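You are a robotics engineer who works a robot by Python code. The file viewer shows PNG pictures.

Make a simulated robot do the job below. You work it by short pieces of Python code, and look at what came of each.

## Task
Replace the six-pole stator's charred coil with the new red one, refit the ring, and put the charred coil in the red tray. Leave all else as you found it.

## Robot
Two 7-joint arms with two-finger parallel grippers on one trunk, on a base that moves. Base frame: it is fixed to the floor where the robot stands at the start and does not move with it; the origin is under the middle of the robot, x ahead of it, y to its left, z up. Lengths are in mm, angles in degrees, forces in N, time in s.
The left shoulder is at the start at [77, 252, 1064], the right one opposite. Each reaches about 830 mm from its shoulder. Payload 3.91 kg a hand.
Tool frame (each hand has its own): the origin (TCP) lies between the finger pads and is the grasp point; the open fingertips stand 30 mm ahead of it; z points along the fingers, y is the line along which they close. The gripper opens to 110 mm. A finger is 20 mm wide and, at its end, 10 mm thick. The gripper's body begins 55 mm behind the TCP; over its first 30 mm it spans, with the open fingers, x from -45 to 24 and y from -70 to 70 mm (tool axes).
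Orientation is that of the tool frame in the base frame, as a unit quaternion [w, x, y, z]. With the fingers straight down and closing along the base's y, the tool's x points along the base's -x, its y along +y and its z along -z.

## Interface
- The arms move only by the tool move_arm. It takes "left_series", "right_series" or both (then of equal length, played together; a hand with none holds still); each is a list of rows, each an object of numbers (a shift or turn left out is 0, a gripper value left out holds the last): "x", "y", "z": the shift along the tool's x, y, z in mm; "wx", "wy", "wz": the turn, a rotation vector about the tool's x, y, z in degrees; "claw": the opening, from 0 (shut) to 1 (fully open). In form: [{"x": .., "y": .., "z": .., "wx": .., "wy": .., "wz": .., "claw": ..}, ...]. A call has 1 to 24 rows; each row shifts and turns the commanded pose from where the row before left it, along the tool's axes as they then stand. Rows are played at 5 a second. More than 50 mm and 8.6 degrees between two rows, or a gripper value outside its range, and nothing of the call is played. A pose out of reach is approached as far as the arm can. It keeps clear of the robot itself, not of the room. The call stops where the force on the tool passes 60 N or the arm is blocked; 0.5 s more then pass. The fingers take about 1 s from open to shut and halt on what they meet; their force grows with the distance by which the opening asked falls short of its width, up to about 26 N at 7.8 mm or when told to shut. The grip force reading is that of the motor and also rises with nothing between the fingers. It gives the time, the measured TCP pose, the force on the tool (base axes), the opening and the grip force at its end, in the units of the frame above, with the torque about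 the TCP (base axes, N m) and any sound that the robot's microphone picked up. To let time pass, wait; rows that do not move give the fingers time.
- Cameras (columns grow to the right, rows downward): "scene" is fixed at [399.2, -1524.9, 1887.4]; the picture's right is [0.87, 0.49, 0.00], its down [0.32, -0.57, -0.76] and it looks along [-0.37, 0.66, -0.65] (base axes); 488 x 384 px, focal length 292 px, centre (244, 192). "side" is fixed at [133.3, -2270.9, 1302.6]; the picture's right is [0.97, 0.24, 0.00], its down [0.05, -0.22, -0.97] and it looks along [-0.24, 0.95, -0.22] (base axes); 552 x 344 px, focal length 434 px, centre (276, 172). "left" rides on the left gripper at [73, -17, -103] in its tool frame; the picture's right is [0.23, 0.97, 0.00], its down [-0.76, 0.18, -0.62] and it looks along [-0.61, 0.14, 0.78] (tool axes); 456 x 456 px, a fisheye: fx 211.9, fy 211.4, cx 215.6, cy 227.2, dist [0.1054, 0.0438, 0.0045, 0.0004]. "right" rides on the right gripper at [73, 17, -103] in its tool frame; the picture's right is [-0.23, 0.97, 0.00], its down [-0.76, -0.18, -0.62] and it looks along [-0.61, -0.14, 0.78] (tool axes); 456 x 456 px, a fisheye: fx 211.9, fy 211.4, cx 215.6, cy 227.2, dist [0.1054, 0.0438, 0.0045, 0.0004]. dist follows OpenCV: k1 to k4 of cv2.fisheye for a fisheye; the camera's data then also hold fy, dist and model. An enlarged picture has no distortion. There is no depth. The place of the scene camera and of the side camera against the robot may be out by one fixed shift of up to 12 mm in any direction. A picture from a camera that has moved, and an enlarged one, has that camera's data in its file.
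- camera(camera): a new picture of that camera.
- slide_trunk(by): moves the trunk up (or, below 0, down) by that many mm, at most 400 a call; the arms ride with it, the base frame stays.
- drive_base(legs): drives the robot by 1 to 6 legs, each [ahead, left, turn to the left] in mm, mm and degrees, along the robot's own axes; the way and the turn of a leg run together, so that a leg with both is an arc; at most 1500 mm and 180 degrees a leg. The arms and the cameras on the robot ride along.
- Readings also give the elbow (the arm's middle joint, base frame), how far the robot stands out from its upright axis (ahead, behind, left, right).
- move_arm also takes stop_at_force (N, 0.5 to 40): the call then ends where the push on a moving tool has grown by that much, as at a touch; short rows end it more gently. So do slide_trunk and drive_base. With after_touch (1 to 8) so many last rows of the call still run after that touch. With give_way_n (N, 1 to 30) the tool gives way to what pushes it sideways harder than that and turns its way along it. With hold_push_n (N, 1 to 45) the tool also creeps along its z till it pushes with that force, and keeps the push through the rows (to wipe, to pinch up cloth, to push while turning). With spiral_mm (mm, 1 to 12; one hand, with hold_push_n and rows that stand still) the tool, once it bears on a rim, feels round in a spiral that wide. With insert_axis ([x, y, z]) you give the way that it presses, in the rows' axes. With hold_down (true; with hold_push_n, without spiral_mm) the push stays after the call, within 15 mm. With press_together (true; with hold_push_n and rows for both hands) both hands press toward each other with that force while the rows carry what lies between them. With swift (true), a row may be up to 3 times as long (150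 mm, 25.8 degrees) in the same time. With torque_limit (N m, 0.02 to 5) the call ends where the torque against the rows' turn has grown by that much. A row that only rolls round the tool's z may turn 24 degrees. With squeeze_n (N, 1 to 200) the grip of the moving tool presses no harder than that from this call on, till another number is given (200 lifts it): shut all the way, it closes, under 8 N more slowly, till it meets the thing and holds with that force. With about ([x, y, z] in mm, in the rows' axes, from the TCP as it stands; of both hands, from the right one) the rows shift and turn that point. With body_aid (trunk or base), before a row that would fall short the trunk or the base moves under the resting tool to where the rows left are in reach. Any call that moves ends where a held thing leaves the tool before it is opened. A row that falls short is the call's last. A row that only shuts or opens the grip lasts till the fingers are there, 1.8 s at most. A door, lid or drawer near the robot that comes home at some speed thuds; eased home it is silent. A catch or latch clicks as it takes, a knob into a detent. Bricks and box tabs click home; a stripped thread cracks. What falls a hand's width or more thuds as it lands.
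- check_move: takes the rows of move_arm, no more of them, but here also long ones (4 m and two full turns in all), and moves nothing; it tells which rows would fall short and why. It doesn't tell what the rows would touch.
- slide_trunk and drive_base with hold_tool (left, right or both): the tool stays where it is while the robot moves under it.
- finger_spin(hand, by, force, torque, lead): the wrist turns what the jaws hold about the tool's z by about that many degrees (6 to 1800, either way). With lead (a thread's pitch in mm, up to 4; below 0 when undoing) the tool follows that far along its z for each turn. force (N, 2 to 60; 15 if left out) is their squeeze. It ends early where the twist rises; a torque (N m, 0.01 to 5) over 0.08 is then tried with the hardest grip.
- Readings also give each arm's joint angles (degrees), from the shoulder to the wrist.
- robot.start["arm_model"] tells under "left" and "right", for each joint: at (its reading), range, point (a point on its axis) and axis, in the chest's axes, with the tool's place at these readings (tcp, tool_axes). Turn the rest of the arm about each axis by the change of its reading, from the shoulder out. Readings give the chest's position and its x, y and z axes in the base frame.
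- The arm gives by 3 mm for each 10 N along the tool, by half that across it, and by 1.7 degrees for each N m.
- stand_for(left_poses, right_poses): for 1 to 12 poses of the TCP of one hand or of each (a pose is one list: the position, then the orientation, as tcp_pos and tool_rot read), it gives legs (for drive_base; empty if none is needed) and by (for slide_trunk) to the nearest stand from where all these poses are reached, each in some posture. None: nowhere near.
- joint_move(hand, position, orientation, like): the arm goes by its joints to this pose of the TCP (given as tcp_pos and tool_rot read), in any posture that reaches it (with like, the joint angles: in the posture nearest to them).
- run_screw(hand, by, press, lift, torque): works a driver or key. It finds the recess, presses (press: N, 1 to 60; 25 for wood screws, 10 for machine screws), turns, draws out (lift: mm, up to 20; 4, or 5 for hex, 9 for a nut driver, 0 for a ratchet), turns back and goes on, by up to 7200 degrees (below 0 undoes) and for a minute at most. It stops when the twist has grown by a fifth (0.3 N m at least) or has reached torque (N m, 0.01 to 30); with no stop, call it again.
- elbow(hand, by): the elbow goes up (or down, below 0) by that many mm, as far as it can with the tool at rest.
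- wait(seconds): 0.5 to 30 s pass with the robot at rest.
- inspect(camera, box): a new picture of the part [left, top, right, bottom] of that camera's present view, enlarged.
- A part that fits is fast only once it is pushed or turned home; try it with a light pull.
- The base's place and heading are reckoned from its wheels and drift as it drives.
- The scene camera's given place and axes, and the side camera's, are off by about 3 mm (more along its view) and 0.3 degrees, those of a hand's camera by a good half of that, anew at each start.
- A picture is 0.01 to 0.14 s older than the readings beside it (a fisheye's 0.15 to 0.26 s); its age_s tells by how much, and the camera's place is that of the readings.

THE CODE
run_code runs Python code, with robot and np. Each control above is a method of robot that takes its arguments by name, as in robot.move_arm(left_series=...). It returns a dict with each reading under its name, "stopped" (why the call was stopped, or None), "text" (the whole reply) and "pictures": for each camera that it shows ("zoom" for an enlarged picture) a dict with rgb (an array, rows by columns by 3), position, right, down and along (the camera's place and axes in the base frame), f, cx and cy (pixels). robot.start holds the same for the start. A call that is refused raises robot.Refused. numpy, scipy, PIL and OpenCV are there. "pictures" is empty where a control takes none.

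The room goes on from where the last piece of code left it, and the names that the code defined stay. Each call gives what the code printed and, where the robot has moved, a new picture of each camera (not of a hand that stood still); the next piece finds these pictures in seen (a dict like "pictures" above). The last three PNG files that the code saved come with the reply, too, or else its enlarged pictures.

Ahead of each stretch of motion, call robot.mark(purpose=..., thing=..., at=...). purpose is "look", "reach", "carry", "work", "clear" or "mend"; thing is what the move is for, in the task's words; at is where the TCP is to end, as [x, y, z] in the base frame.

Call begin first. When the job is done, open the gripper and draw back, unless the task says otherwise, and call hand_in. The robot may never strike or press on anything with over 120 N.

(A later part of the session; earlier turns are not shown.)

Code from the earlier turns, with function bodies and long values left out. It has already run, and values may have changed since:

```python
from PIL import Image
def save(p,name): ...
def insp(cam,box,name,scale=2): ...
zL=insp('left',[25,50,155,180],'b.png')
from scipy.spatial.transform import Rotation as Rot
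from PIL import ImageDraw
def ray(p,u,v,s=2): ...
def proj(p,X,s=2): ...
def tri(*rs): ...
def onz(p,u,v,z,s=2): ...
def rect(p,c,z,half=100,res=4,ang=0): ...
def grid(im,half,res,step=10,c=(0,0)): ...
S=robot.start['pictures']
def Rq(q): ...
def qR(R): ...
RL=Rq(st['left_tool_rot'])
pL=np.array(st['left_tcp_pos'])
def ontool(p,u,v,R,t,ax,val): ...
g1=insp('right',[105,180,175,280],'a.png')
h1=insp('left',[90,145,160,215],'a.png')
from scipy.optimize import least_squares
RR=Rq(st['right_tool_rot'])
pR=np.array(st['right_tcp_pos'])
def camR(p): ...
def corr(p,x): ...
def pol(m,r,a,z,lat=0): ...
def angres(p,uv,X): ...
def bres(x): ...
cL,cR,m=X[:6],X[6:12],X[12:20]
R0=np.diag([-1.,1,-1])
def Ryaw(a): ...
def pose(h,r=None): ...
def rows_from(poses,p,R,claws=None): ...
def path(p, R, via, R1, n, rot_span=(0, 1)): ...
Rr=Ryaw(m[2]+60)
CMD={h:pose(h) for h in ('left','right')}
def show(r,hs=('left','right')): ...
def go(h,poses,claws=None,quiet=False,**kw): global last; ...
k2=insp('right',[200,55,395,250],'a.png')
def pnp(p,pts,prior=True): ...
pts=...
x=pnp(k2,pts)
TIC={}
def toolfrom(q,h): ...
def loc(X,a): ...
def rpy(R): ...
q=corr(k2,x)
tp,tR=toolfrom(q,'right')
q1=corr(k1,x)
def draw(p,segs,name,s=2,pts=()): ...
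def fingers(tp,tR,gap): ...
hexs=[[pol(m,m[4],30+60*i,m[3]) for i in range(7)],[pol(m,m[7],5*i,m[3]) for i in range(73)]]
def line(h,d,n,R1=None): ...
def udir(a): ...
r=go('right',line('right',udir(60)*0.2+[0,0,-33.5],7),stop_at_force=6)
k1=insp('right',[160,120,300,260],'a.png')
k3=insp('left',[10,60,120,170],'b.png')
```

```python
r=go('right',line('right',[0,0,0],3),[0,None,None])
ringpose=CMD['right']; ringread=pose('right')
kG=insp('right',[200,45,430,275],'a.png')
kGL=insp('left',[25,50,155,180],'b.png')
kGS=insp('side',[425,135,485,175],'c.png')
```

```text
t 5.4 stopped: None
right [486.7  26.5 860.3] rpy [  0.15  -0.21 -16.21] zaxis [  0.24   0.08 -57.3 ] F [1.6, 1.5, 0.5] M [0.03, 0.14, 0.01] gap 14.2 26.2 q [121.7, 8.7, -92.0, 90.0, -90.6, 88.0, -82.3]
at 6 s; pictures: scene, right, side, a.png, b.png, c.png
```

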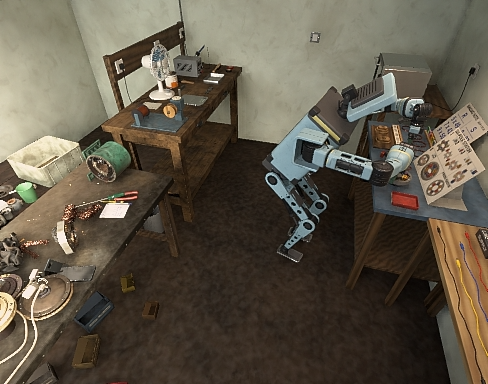

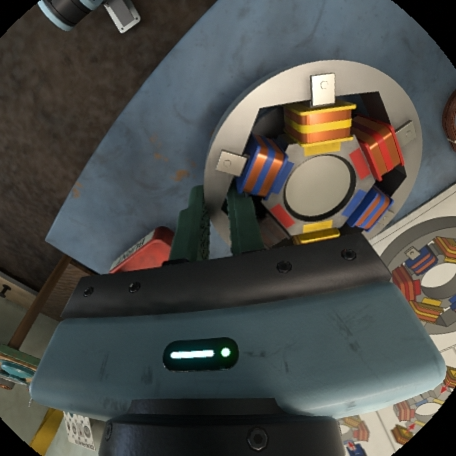

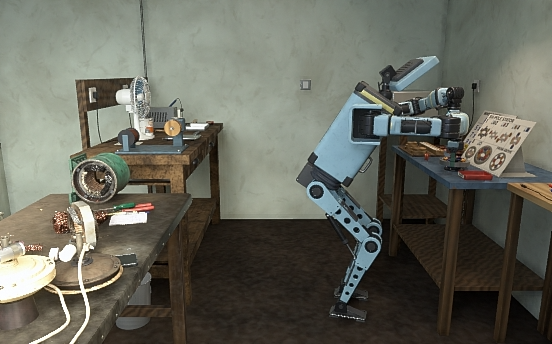

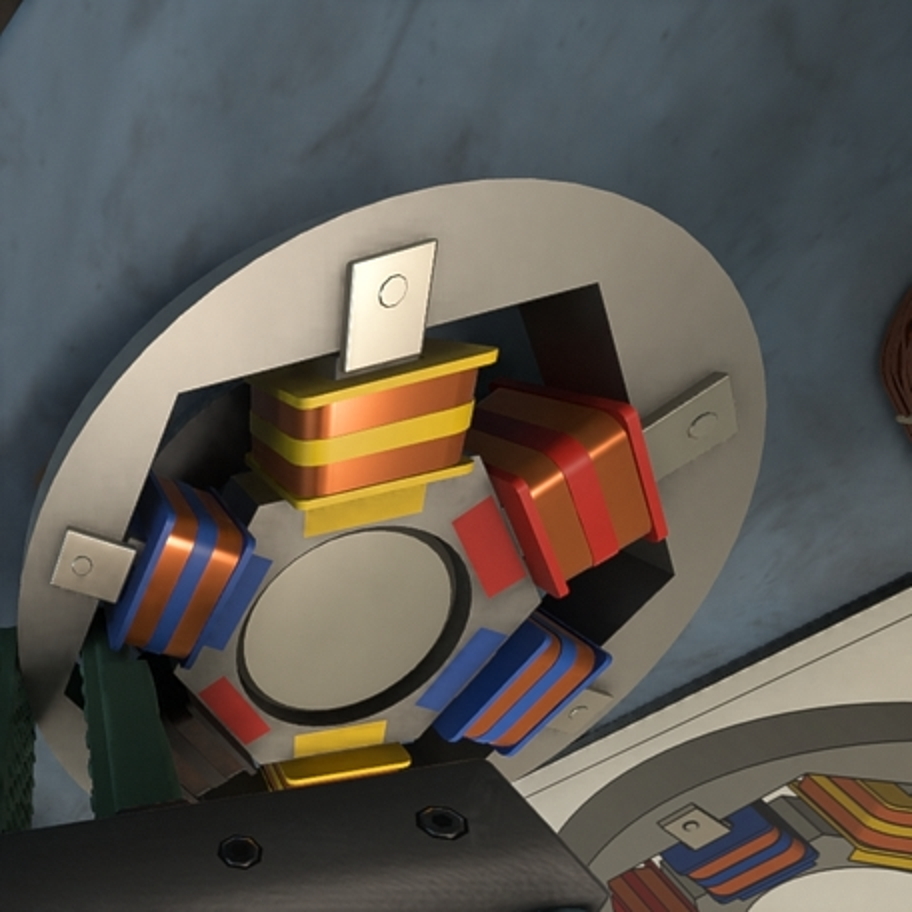

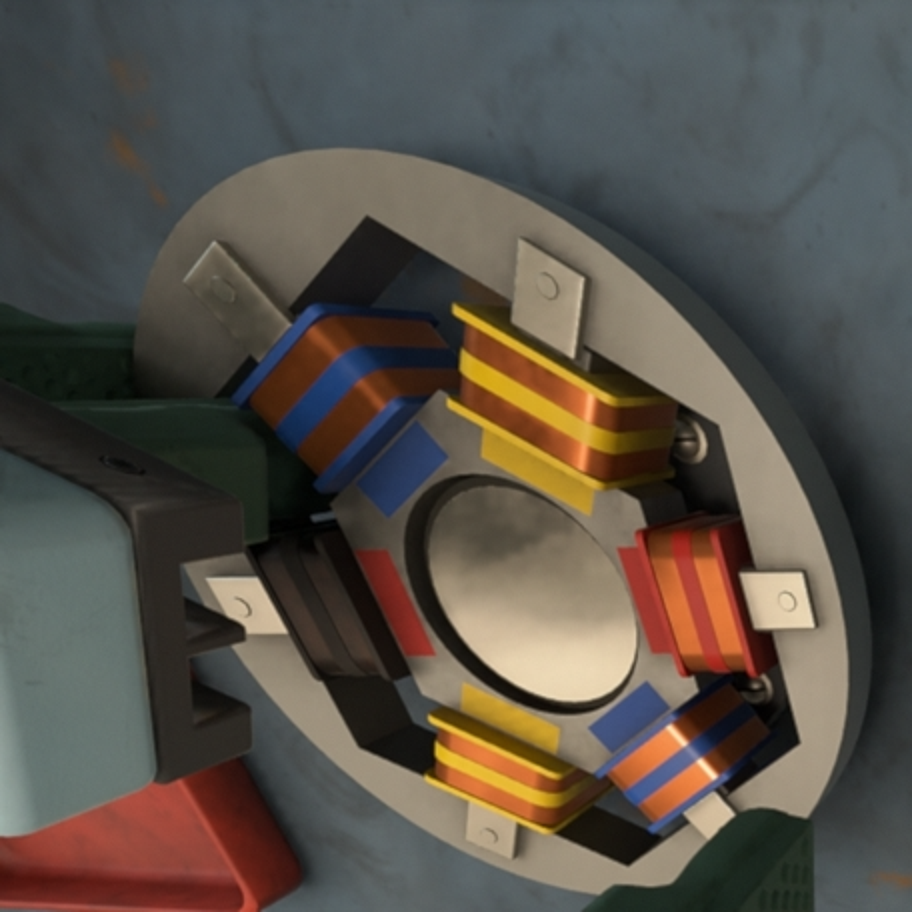

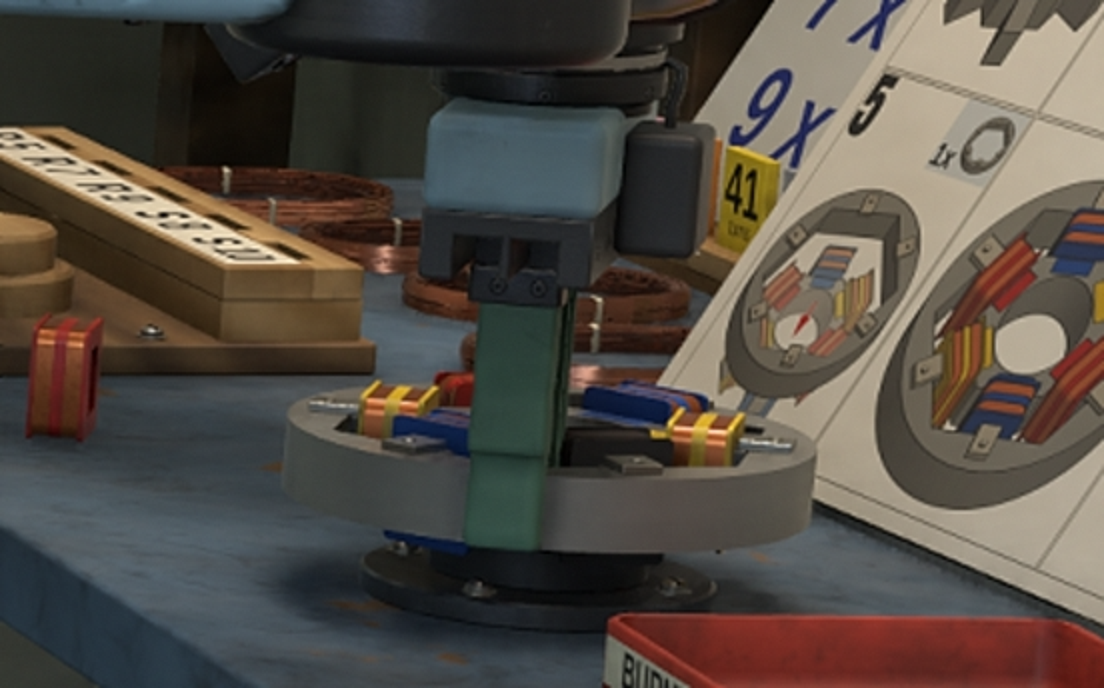

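```python
a=corr(zL,cL); b=corr(kGL,cL)
for u0,u1,z in [((553,289),(546,285),m[6]),((792,603),(787,601),m[6]),((246,609),(241,607),m[6]),((493,837),(489,836),m[6]),((390,517),(389,516),m[3])]: print(onz(b,*u1,z)-onz(a,*u0,z))
robot.mark(purpose='work',thing='ring',at=list(ringpose[0]+[0,0,40]))
p,R=CMD['right']; d=np.array([0.3,0.8,0])
ps=[(p+d*0.7+[0,0,1.5],R)]+[(p+d+[0,0,z],R) for z in (4,8,13,18,23,28,33,38,40,40,40)]
r=go('right',ps,stop_at_force=14)
k1=insp('right',[200,45,430,275],'a.png')
k2=insp('left',[10,50,150,190],'b.png')
k3=insp('side',[425,135,485,175],'c.png')
```

```text
[-0.31 -1.11  0.  ]
[-0.17 -1.01  0.  ]
[-0.2  -0.85  0.  ]
[-0.07 -0.87  0.  ]
[-0.16 -0.05  0.  ]
t 7.4 stopped: stopped in row 6 (right hand): the force on the tool changed by as much as was asked; the commanded pose now lies on the row's line, as far along as the tool got
right [487.5  26.7 868.8] rpy [ -1.48  -0.21 -16.1 ] zaxis [ -0.21  -1.48 -57.28] F [1.3, 3.7, -10.2] M [-0.51, 0.12, -0.01] gap 15.3 25.4 q [122.7, 7.6, -91.6, 88.7, -89.3, 90.0, -82.8]
at 7 s; pictures: scene, right, side, a.png, b.png, c.png
```

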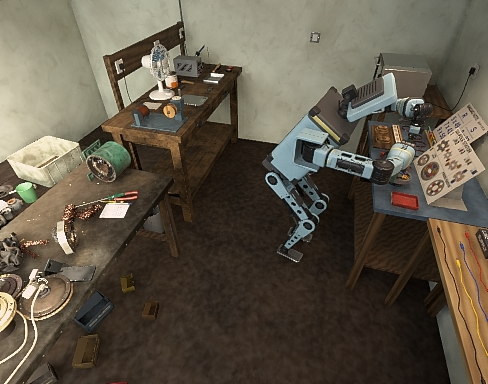

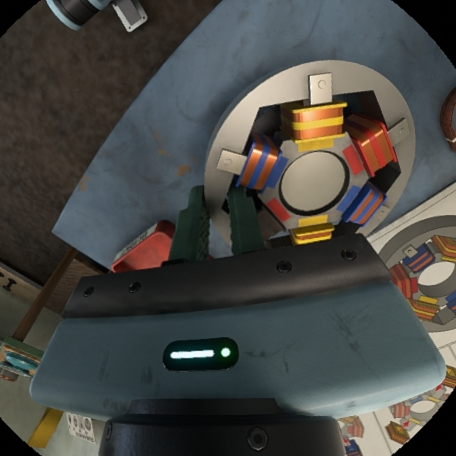

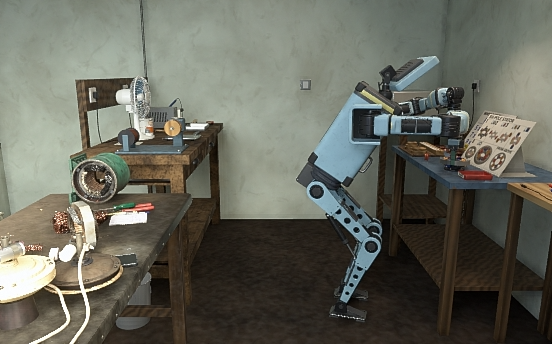

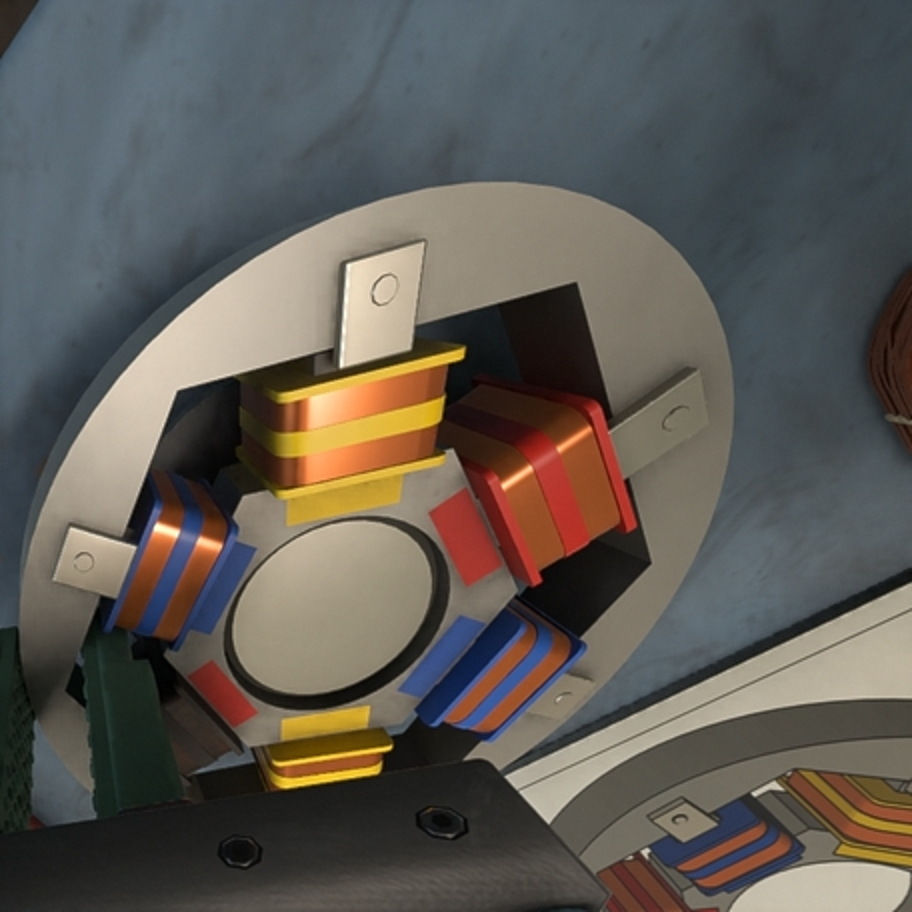

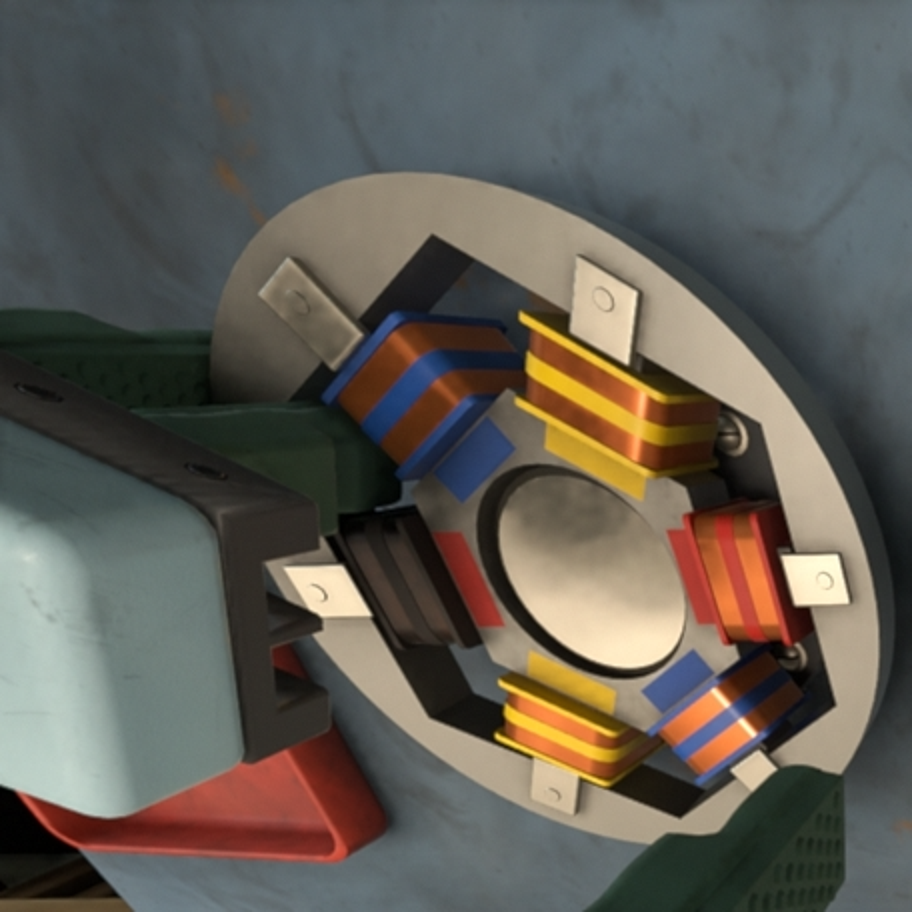

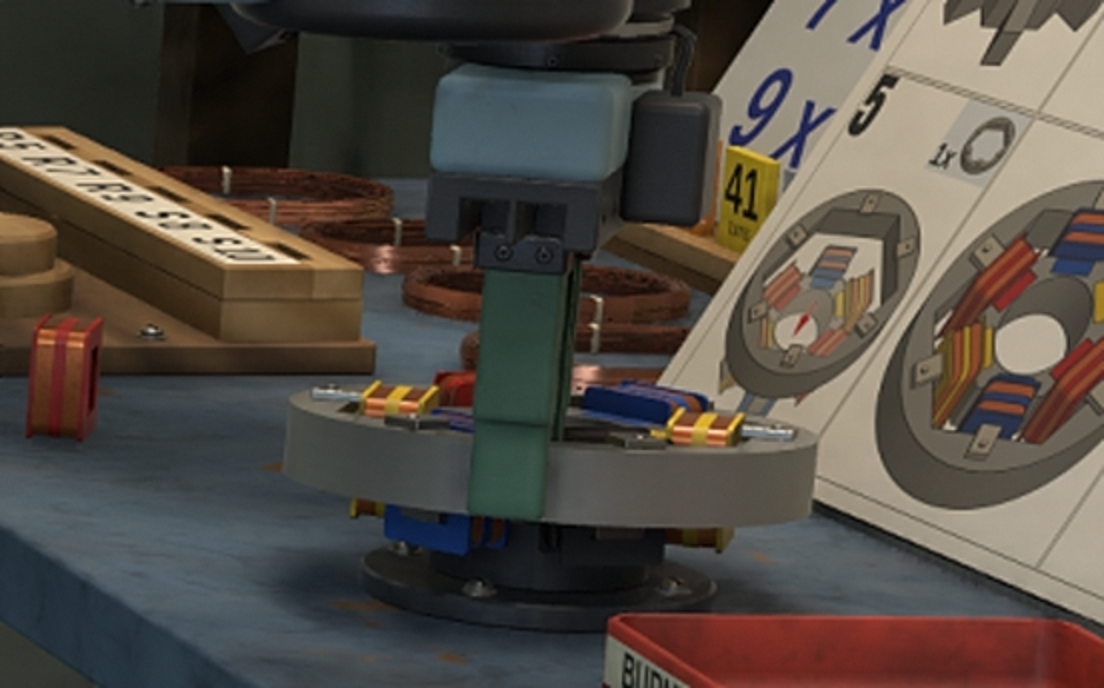

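```python
print(r['text'])
def ringfit(obs):
    c0=np.array([m[0],m[1],m[3]])
    def f(x):
        Rm=Rot.from_rotvec(np.radians(x[3:])).as_matrix(); out=[]
        for p,uv,k,a in obs:
            Xp=pol(m,m[5],a,m[6]) if k=='rv' else pol(m,m[4],a,m[3])
            out+=list(proj(p,c0+x[:3]+Rm@(Xp-c0))[0]-np.array(uv))
        return out
    s=least_squares(f,np.zeros(6)); print('ring shift',s.x[:3],'rot',s.x[3:],'rms',np.sqrt(np.mean(s.fun**2)).round(2)); return s.x
qL=corr(k2,cL); qR_=corr(k1,cR); qG=corr(kG,cR)
oL=[(qL,(603,299),'rv',-120),(qL,(824,580),'rv',180),(qL,(555,794),'rv',60),(qL,(319,593),'rv',0),(qL,(298,302),'rv',-60),(qL,(432,234),'hx',-90),(qL,(761,422),'hx',-150),(qL,(836,706),'hx',150),(qL,(682,818),'hx',90),(qL,(430,715),'hx',30)]
oR=[(qR_,(384,288),'rv',-120),(qR_,(677,418),'rv',180),(qR_,(563,698),'rv',120),(qR_,(84,562),'rv',-60),(qR_,(177,390),'hx',-90),(qR_,(578,282),'hx',-150),(qR_,(651,562),'hx',150),(qR_,(66,692),'hx',-30)]
oG=[(qG,(393,290),'rv',-120),(qG,(703,425),'rv',180),(qG,(579,712),'rv',120),(qG,(81,565),'rv',-60),(qG,(178,393),'hx',-90),(qG,(598,282),'hx',-150),(qG,(675,574),'hx',150),(qG,(64,694),'hx',-30)]
ringfit(oL);ringfit(oR);ringfit(oG)
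print(rpy(toolfrom(qR_,'right')[1]),rpy(toolfrom(qG,'right')[1]),toolfrom(qR_,'right')[0],toolfrom(qG,'right')[0])
print(onz(qL,463,501,m[3])-onz(corr(zL,cL),390,517,m[3]))
k5=insp('left',[95,95,155,165],'a.png')
k6=insp('right',[345,95,425,235],'b.png')
```

```text
time_s: 7.4
left_tcp_pos: [500.4, 246.0, 993.5]
left_tool_rot: [0.0, 0.0, 1.0, 0.0]
left_force: [0.7, -0.5, -0.1]
left_moment: [-0.03, 0.01, 0.01]
left_finger_gap: 109.9
left_finger_force: 0.0
left_joint angles: [125.5, 47.5, -73.7, 104.3, -82.9, 107.6, -121.8]
left_elbow: [323.9, 480.1, 1089.0]
right_tcp_pos: [487.5, 26.7, 868.8]
right_tool_rot: [0.0, 0.14, 0.99, -0.013]
right_force: [1.3, 3.7, -10.2]
right_moment: [-0.51, 0.12, -0.01]
right_finger_gap: 15.3
right_finger_force: 25.4
right_joint angles: [122.7, 7.6, -91.6, 88.7, -89.3, 90.0, -82.8]
right_elbow: [411.4, -268.3, 1064.7]
right joints allow a turn about the tool's z of: [250.0, -90.0]
trunk travel left (down, up): [-328.0, 186.0]
robot x, y, heading: [0.2, -1.5, -0.1]
stands out: [552.0, 311.0, 552.0, 324.0]
chest position: [60.8, -0.3, 1075.7]
chest axes: [[0.8469, -0.0002, -0.5317], [0.0, 1.0, -0.0004], [0.5317, 0.0003, 0.8469]]
stopped in row 6 (right hand): the force on the tool changed by as much as was asked; the commanded pose now lies on the row's line, as far along as the tool got
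ring shift [0.92 0.1  3.66] rot [-3.51  1.27  0.15] rms 0.75
ring shift [ 1.05 -0.81  4.98] rot [-3.66  1.67  0.22] rms 0.82
ring shift [-0.69 -2.25  0.36] rot [0.05 0.46 0.14] rms 0.54
[ -1.4   -0.07 -16.27] [  0.14  -0.16 -16.36] [487.47  27.02 871.81] [485.53  25.48 861.8 ]
[ 0.55 -0.48  0.  ]
at 7 s; pictures: a.png, b.png
```

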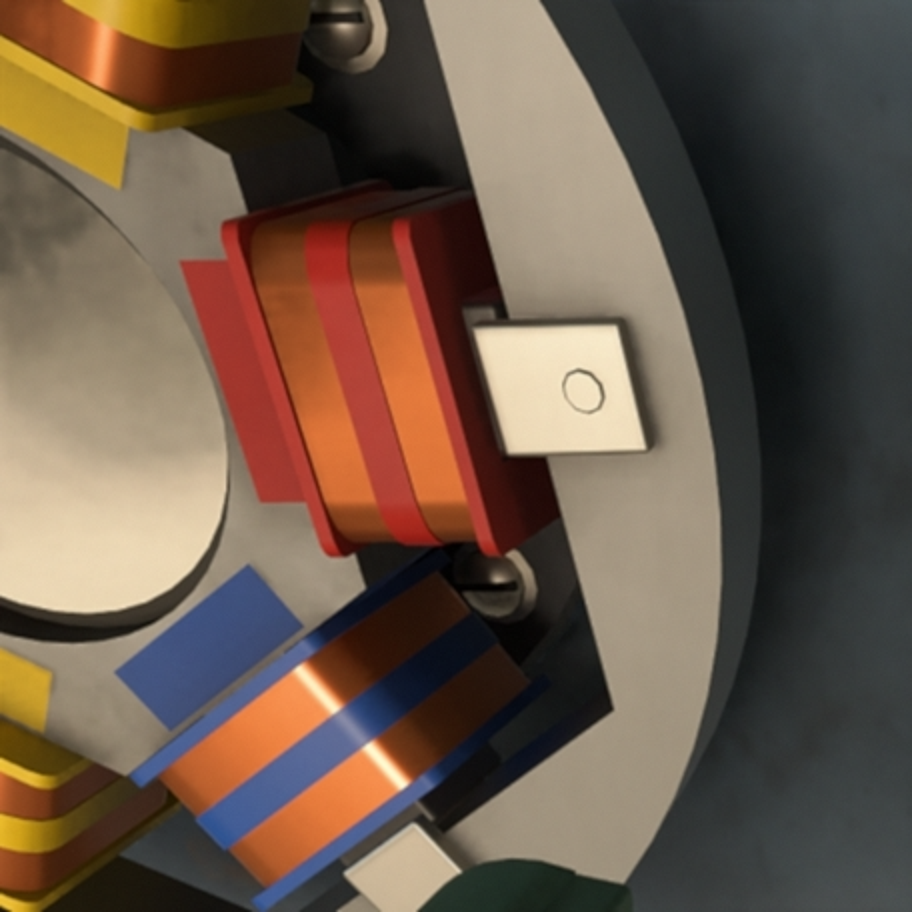

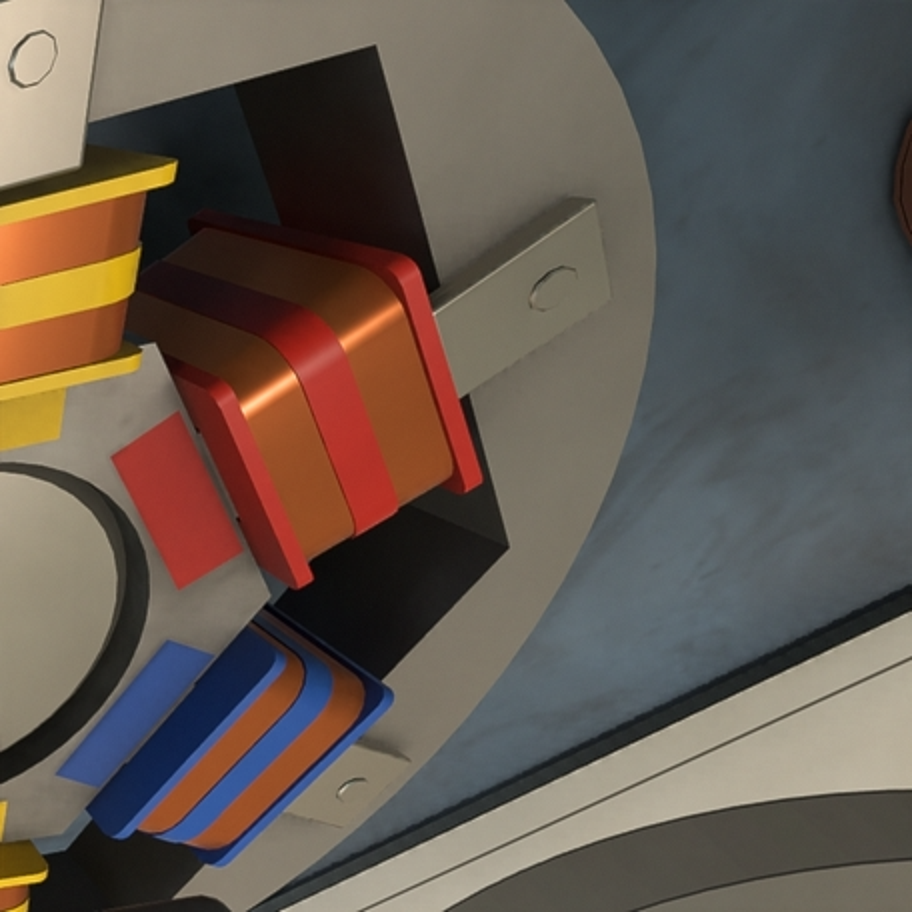

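```python
CMD['right']=(ringpose[0]+d+[0,0,12],Rr)
def turn(h,rv,pivot_off,d,n):
    p,R=CMD[h]; c=p+np.array(pivot_off,float); out=[]
    for i in range(1,n+1):
        Q=Rot.from_rotvec(np.radians(rv)*i/n).as_matrix()
        out.append((c+Q@(p-c)+np.array(d,float)*i/n,Q@R))
    return out
ps=turn('right',np.array([3.55,-1.15,0]),[0,0,-18],[0,0.3,2],5)
r=go('right',ps+[ps[-1]]*3,stop_at_force=14)
print([l for l in r['text'].split('\n') if 'mean' in l])
k1=insp('right',[200,45,430,275],'a.png')
k2=insp('left',[10,50,150,190],'b.png')
k3=insp('side',[425,135,485,175],'c.png')
```

```text
t 9.1 stopped: None
right [486.6  24.1 871.1] rpy [  2.58  -0.21 -16.1 ] zaxis [  0.92   2.42 -57.24] F [1.9, 3.5, -11.5] M [-0.48, 0.15, -0.03] gap 16.6 26.1 q [121.9, 10.3, -90.5, 92.0, -90.7, 86.9, -82.1]
['left_mean force: [0.18, 0.02, -0.2]', 'right_mean force: [1.38, 3.67, -10.73]']
at 9 s; pictures: scene, right, side, a.png, b.png, c.png
```

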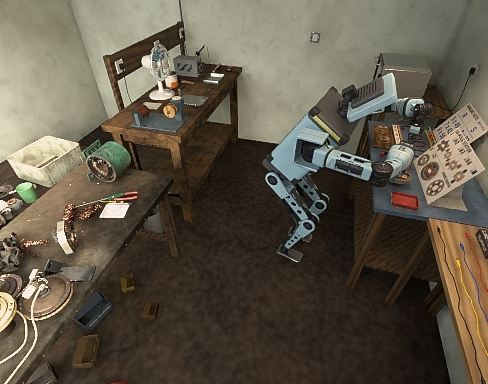

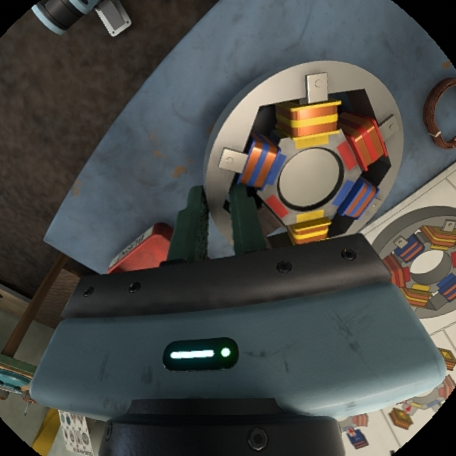

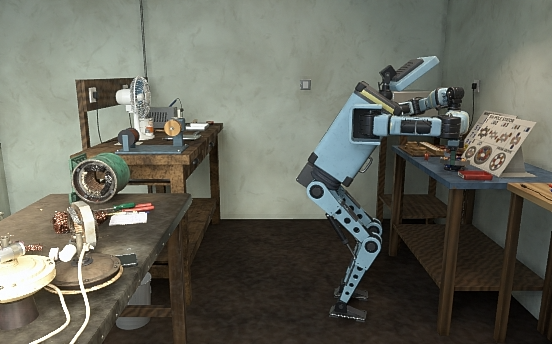

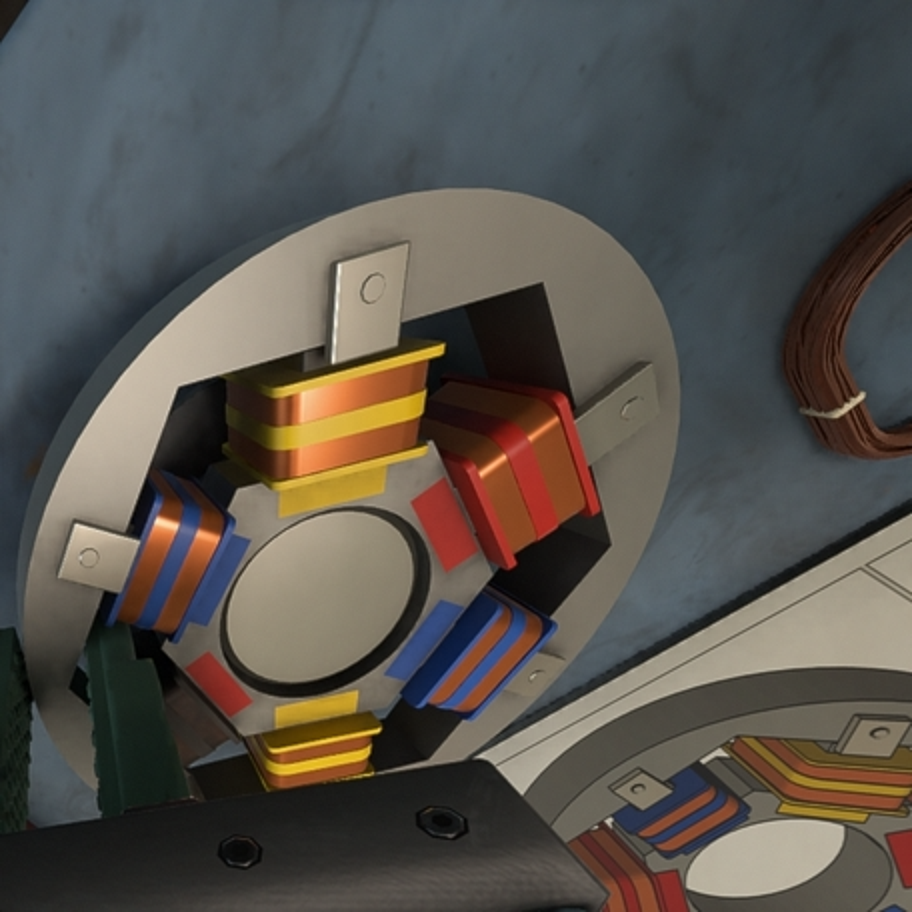

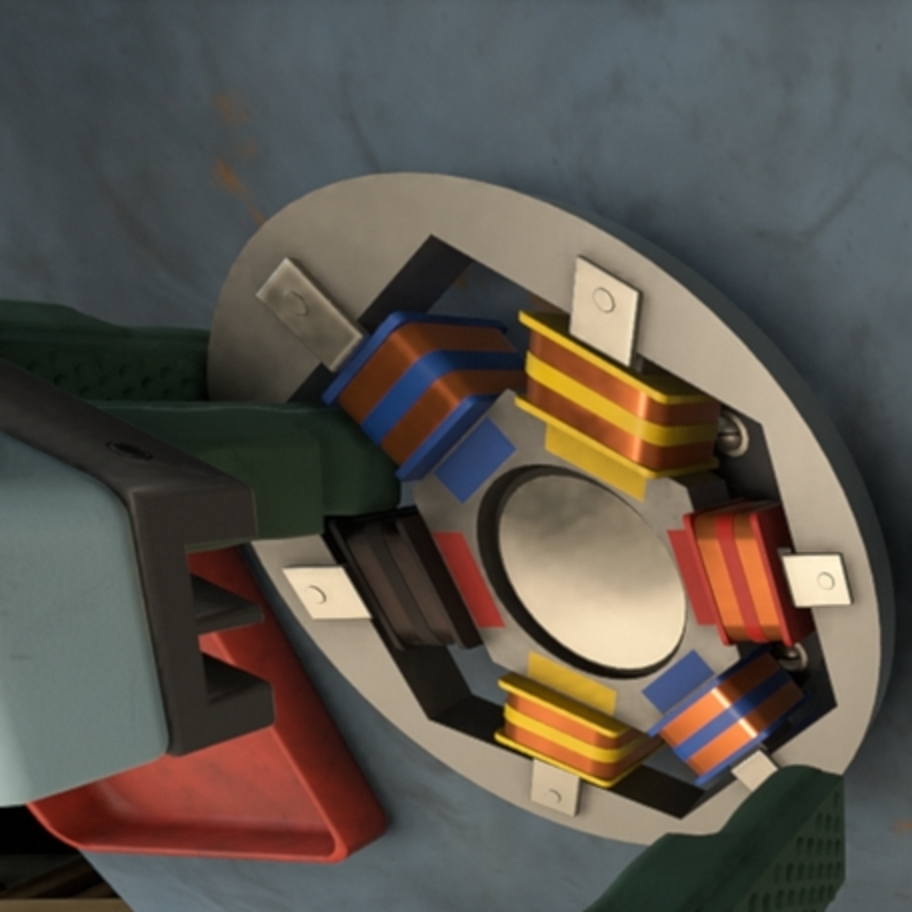

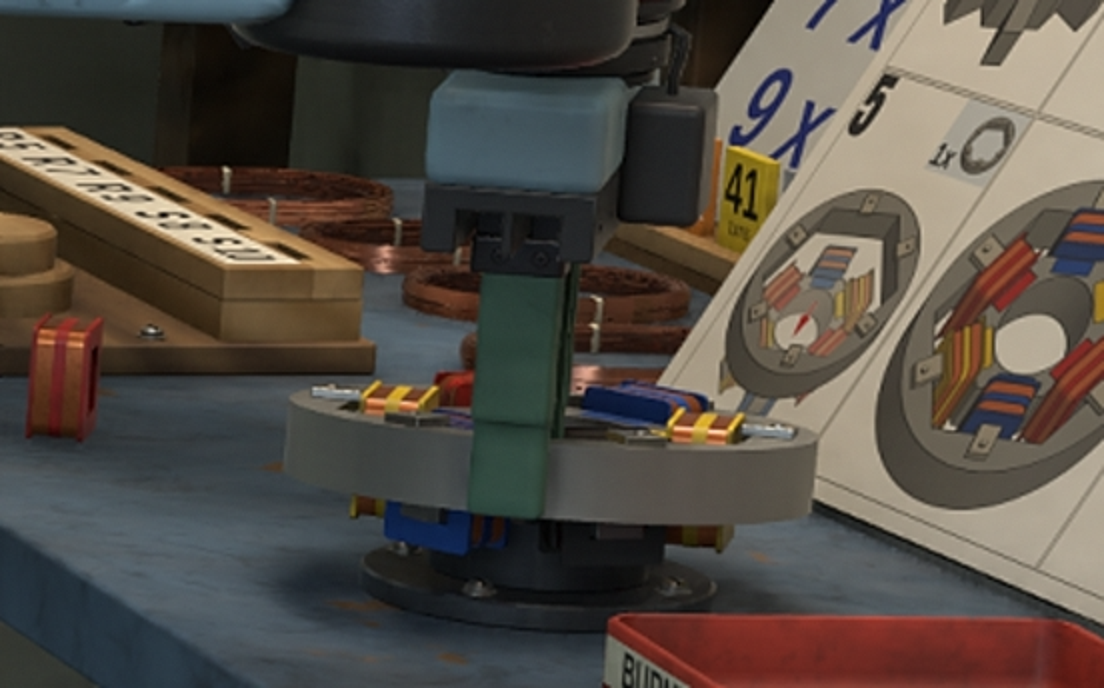

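```python
robot.mark(purpose='mend',thing='ring',at=list(CMD['right'][0]+[0,1,-6]))
ps=turn('right',np.array([-2.0,0.65,0]),[0,0,-18],[0.15,0.5,-6],4)
r=go('right',ps+[ps[-1]]*4)
print([l for l in r['text'].split('\n') if 'mean' in l])
k1=insp('right',[200,45,430,275],'a.png')
k2=insp('left',[10,50,150,190],'b.png')
k3=insp('side',[425,135,485,175],'c.png')
```

```text
t 10.8 stopped: None
right [487.1  27.6 868.1] rpy [  0.58  -0.03 -16.1 ] zaxis [  0.19   0.55 -57.3 ] F [-0.7, -0.1, -9.1] M [-0.45, 0.13, 0.02] gap 15.0 26.0 q [122.0, 9.0, -91.1, 90.3, -90.2, 88.3, -82.6]
['left_mean force: [-0.17, 0.16, 0.17]', 'right_mean force: [-0.53, 0.9, -8.59]']
at 11 s; pictures: scene, right, side, a.png, b.png, c.png
```

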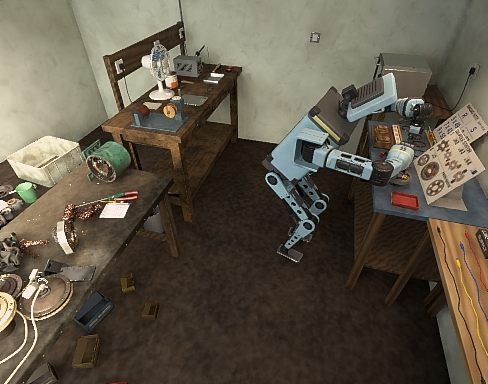

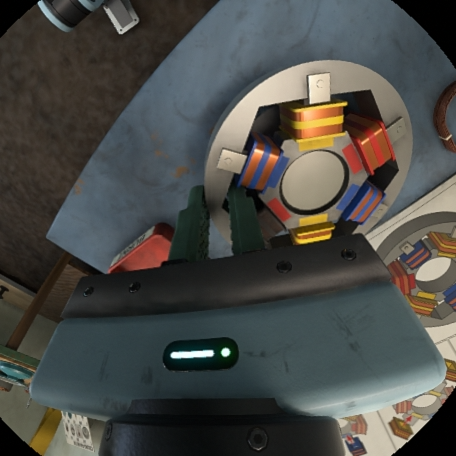

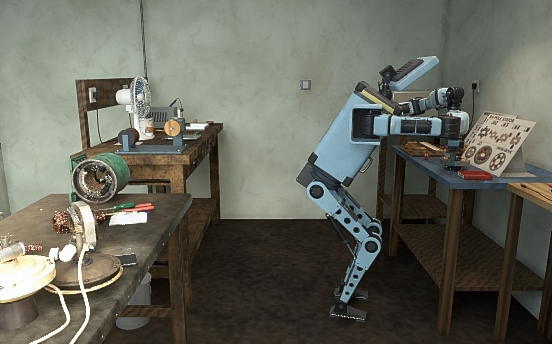

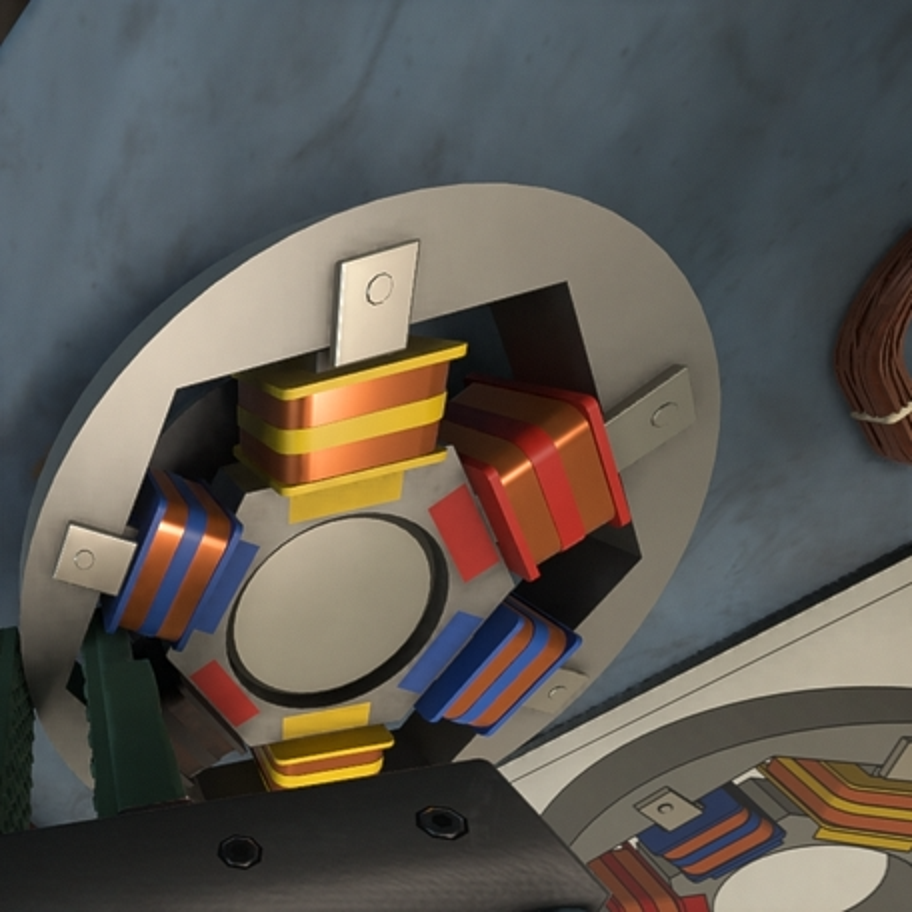

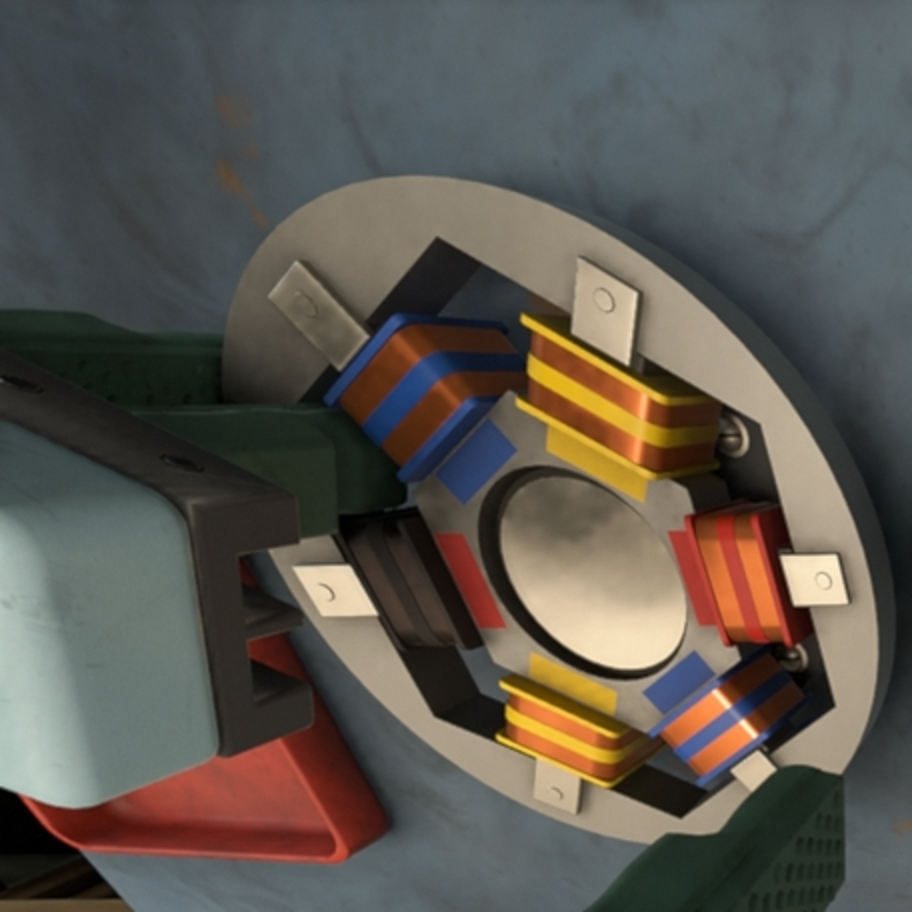

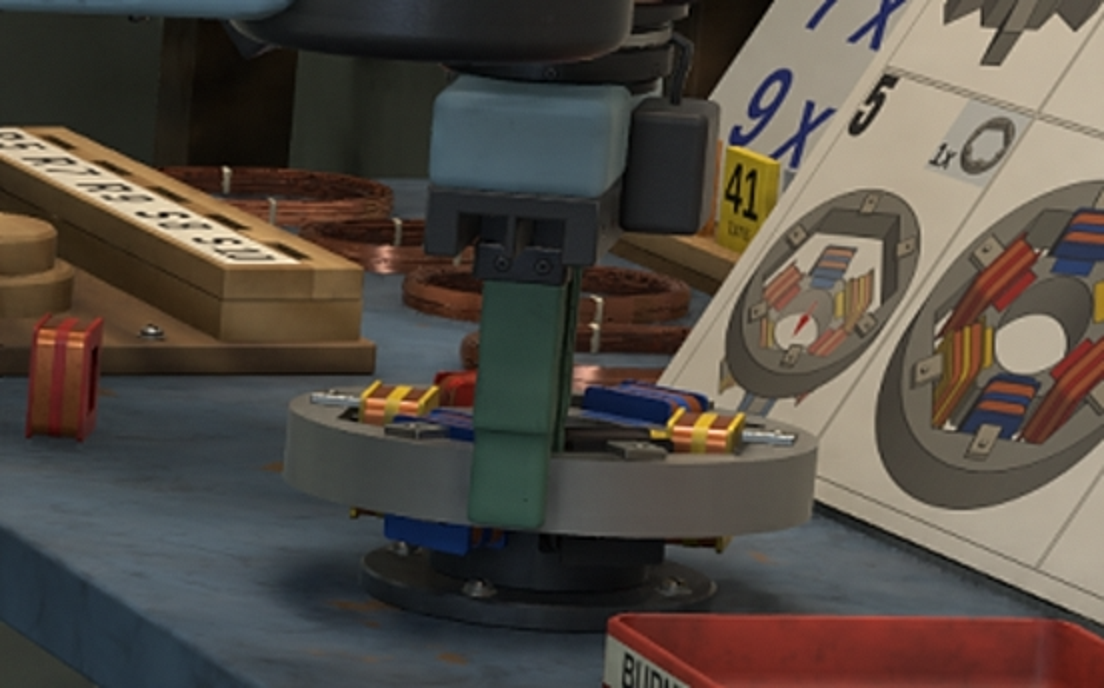

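```python
ZT=798.6
im=grid(rect(corr(S['left'],cL),(450,220),ZT,200,2.4),200,2.4,20,(450,220)); dd=ImageDraw.Draw(im)
def mp(x,y): return ((200-(y-220))*2.4,(200-(x-450))*2.4)
for c,rad in (((430,218),73.7),(m[:2],55.5)):
    dd.line([mp(c[0]+rad*np.cos(t),c[1]+rad*np.sin(t)) for t in np.linspace(0,2*np.pi,60)],fill=(0,255,255))
im.save('a.png')
p,R=CMD['left']
print('two-hand',robot.check_move(left_series=rows_from([(pol(m,66.5,150,900),Rr),(pol(m,66.5,150,862),Rr)],p,R))['text'])
print('left down',robot.check_move(left_series=rows_from([(np.array([430,218,900.]),Rr),(np.array([430,218,830.]),Rr),(np.array([430,218,880.]),Rr),(np.array([389,323,880.]),Rr),(np.array([389,323,835.]),Rr)],p,R))['text'])
p,R=CMD['right']; Rc=Ryaw(m[2])
print('right coil',robot.check_move(right_series=rows_from([(p+[0,0,40],Rr),(np.array([520,-90,930.]),Rc),(pol(m,47,0,900),Rc),(pol(m,47,0,860),Rc),(pol(m,80,0,860),Rc),(np.array([570,-80,870.]),Rc),(np.array([570,-80,835.]),Rc)],p,R))['text'])
# body width of the gripper
q=corr(S['left'],cL)
for uv in [(20,257),(378,318),(412,395)]:
    o,dv=ray(q,*uv,1); o=RL.T@(o-pL); dv=RL.T@dv; print(o+dv*(24-o[0])/dv[0])
```

```text
two-hand every row is in reach
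left down every row is in reach
right coil every row is in reach
[ 24.   -57.61 -69.79]
[ 24.    52.72 -73.83]
[ 24.    51.13 -97.85]
at 11 s; pictures: scene, side, a.png
```

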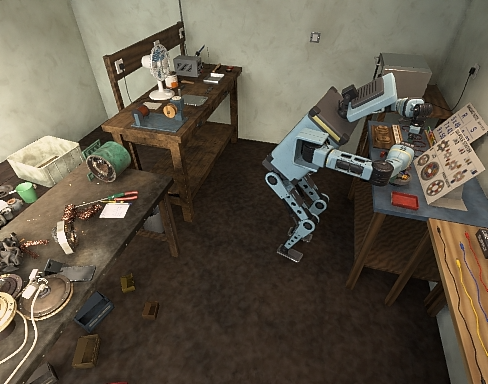

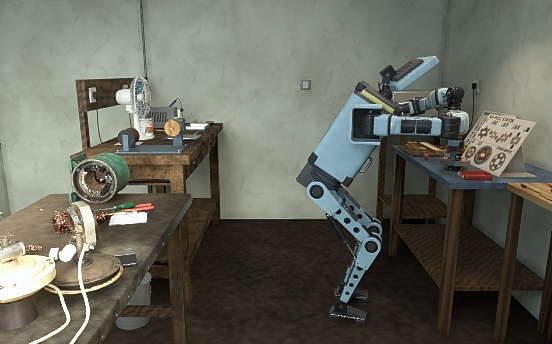

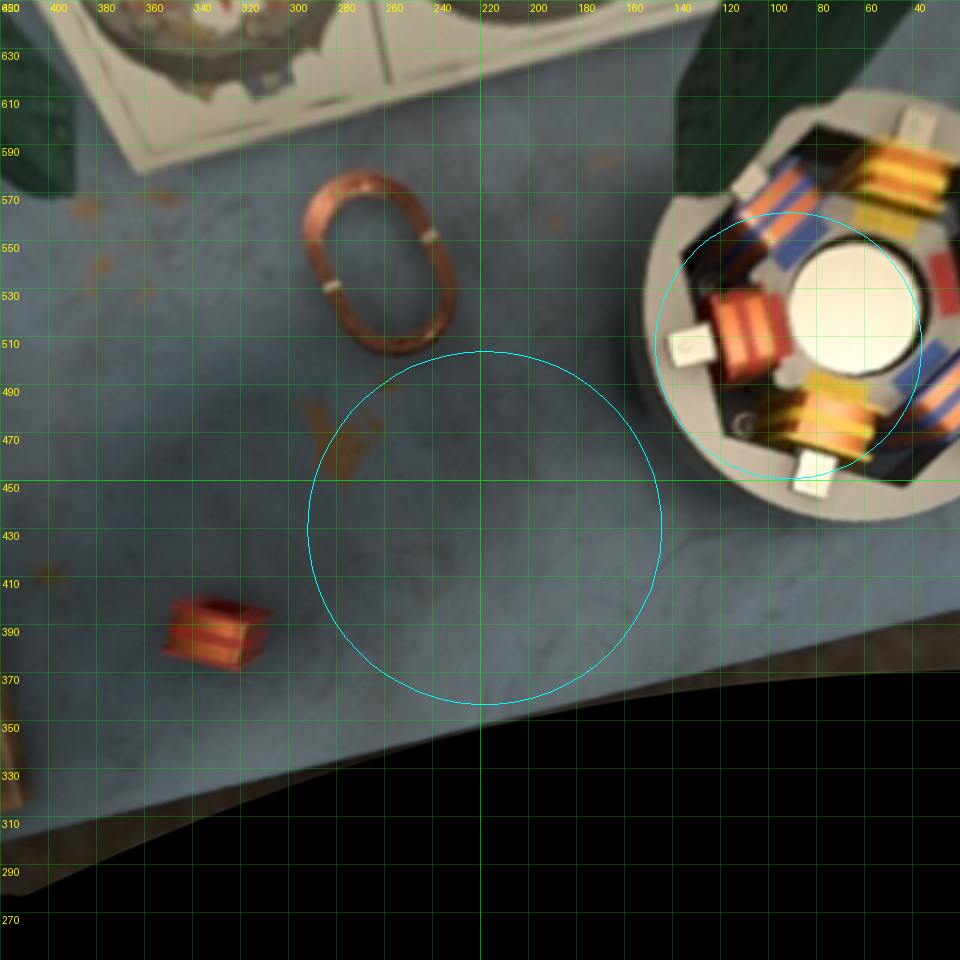

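```python
k1=insp('scene',[365,90,440,185],'a.png')
k2=insp('side',[410,80,490,175],'b.png')
pic=robot.camera(camera='left')['pictures']['left']; Image.fromarray(pic['rgb']).resize((912,912),Image.BICUBIC).save('c.png')
p,R=CMD['left']
for rr in (66.5,55,45,35,20):
    print(rr,robot.check_move(left_series=rows_from([(pol(m,rr,150,900),Rr),(pol(m,rr,150,862),Rr)],p,R))['text'])
```

```text
66.5 every row is in reach
55 every row is in reach
45 every row is in reach
35 every row is in reach
20 every row is in reach
at 11 s; pictures: scene, side, a.png, b.png, c.png
```

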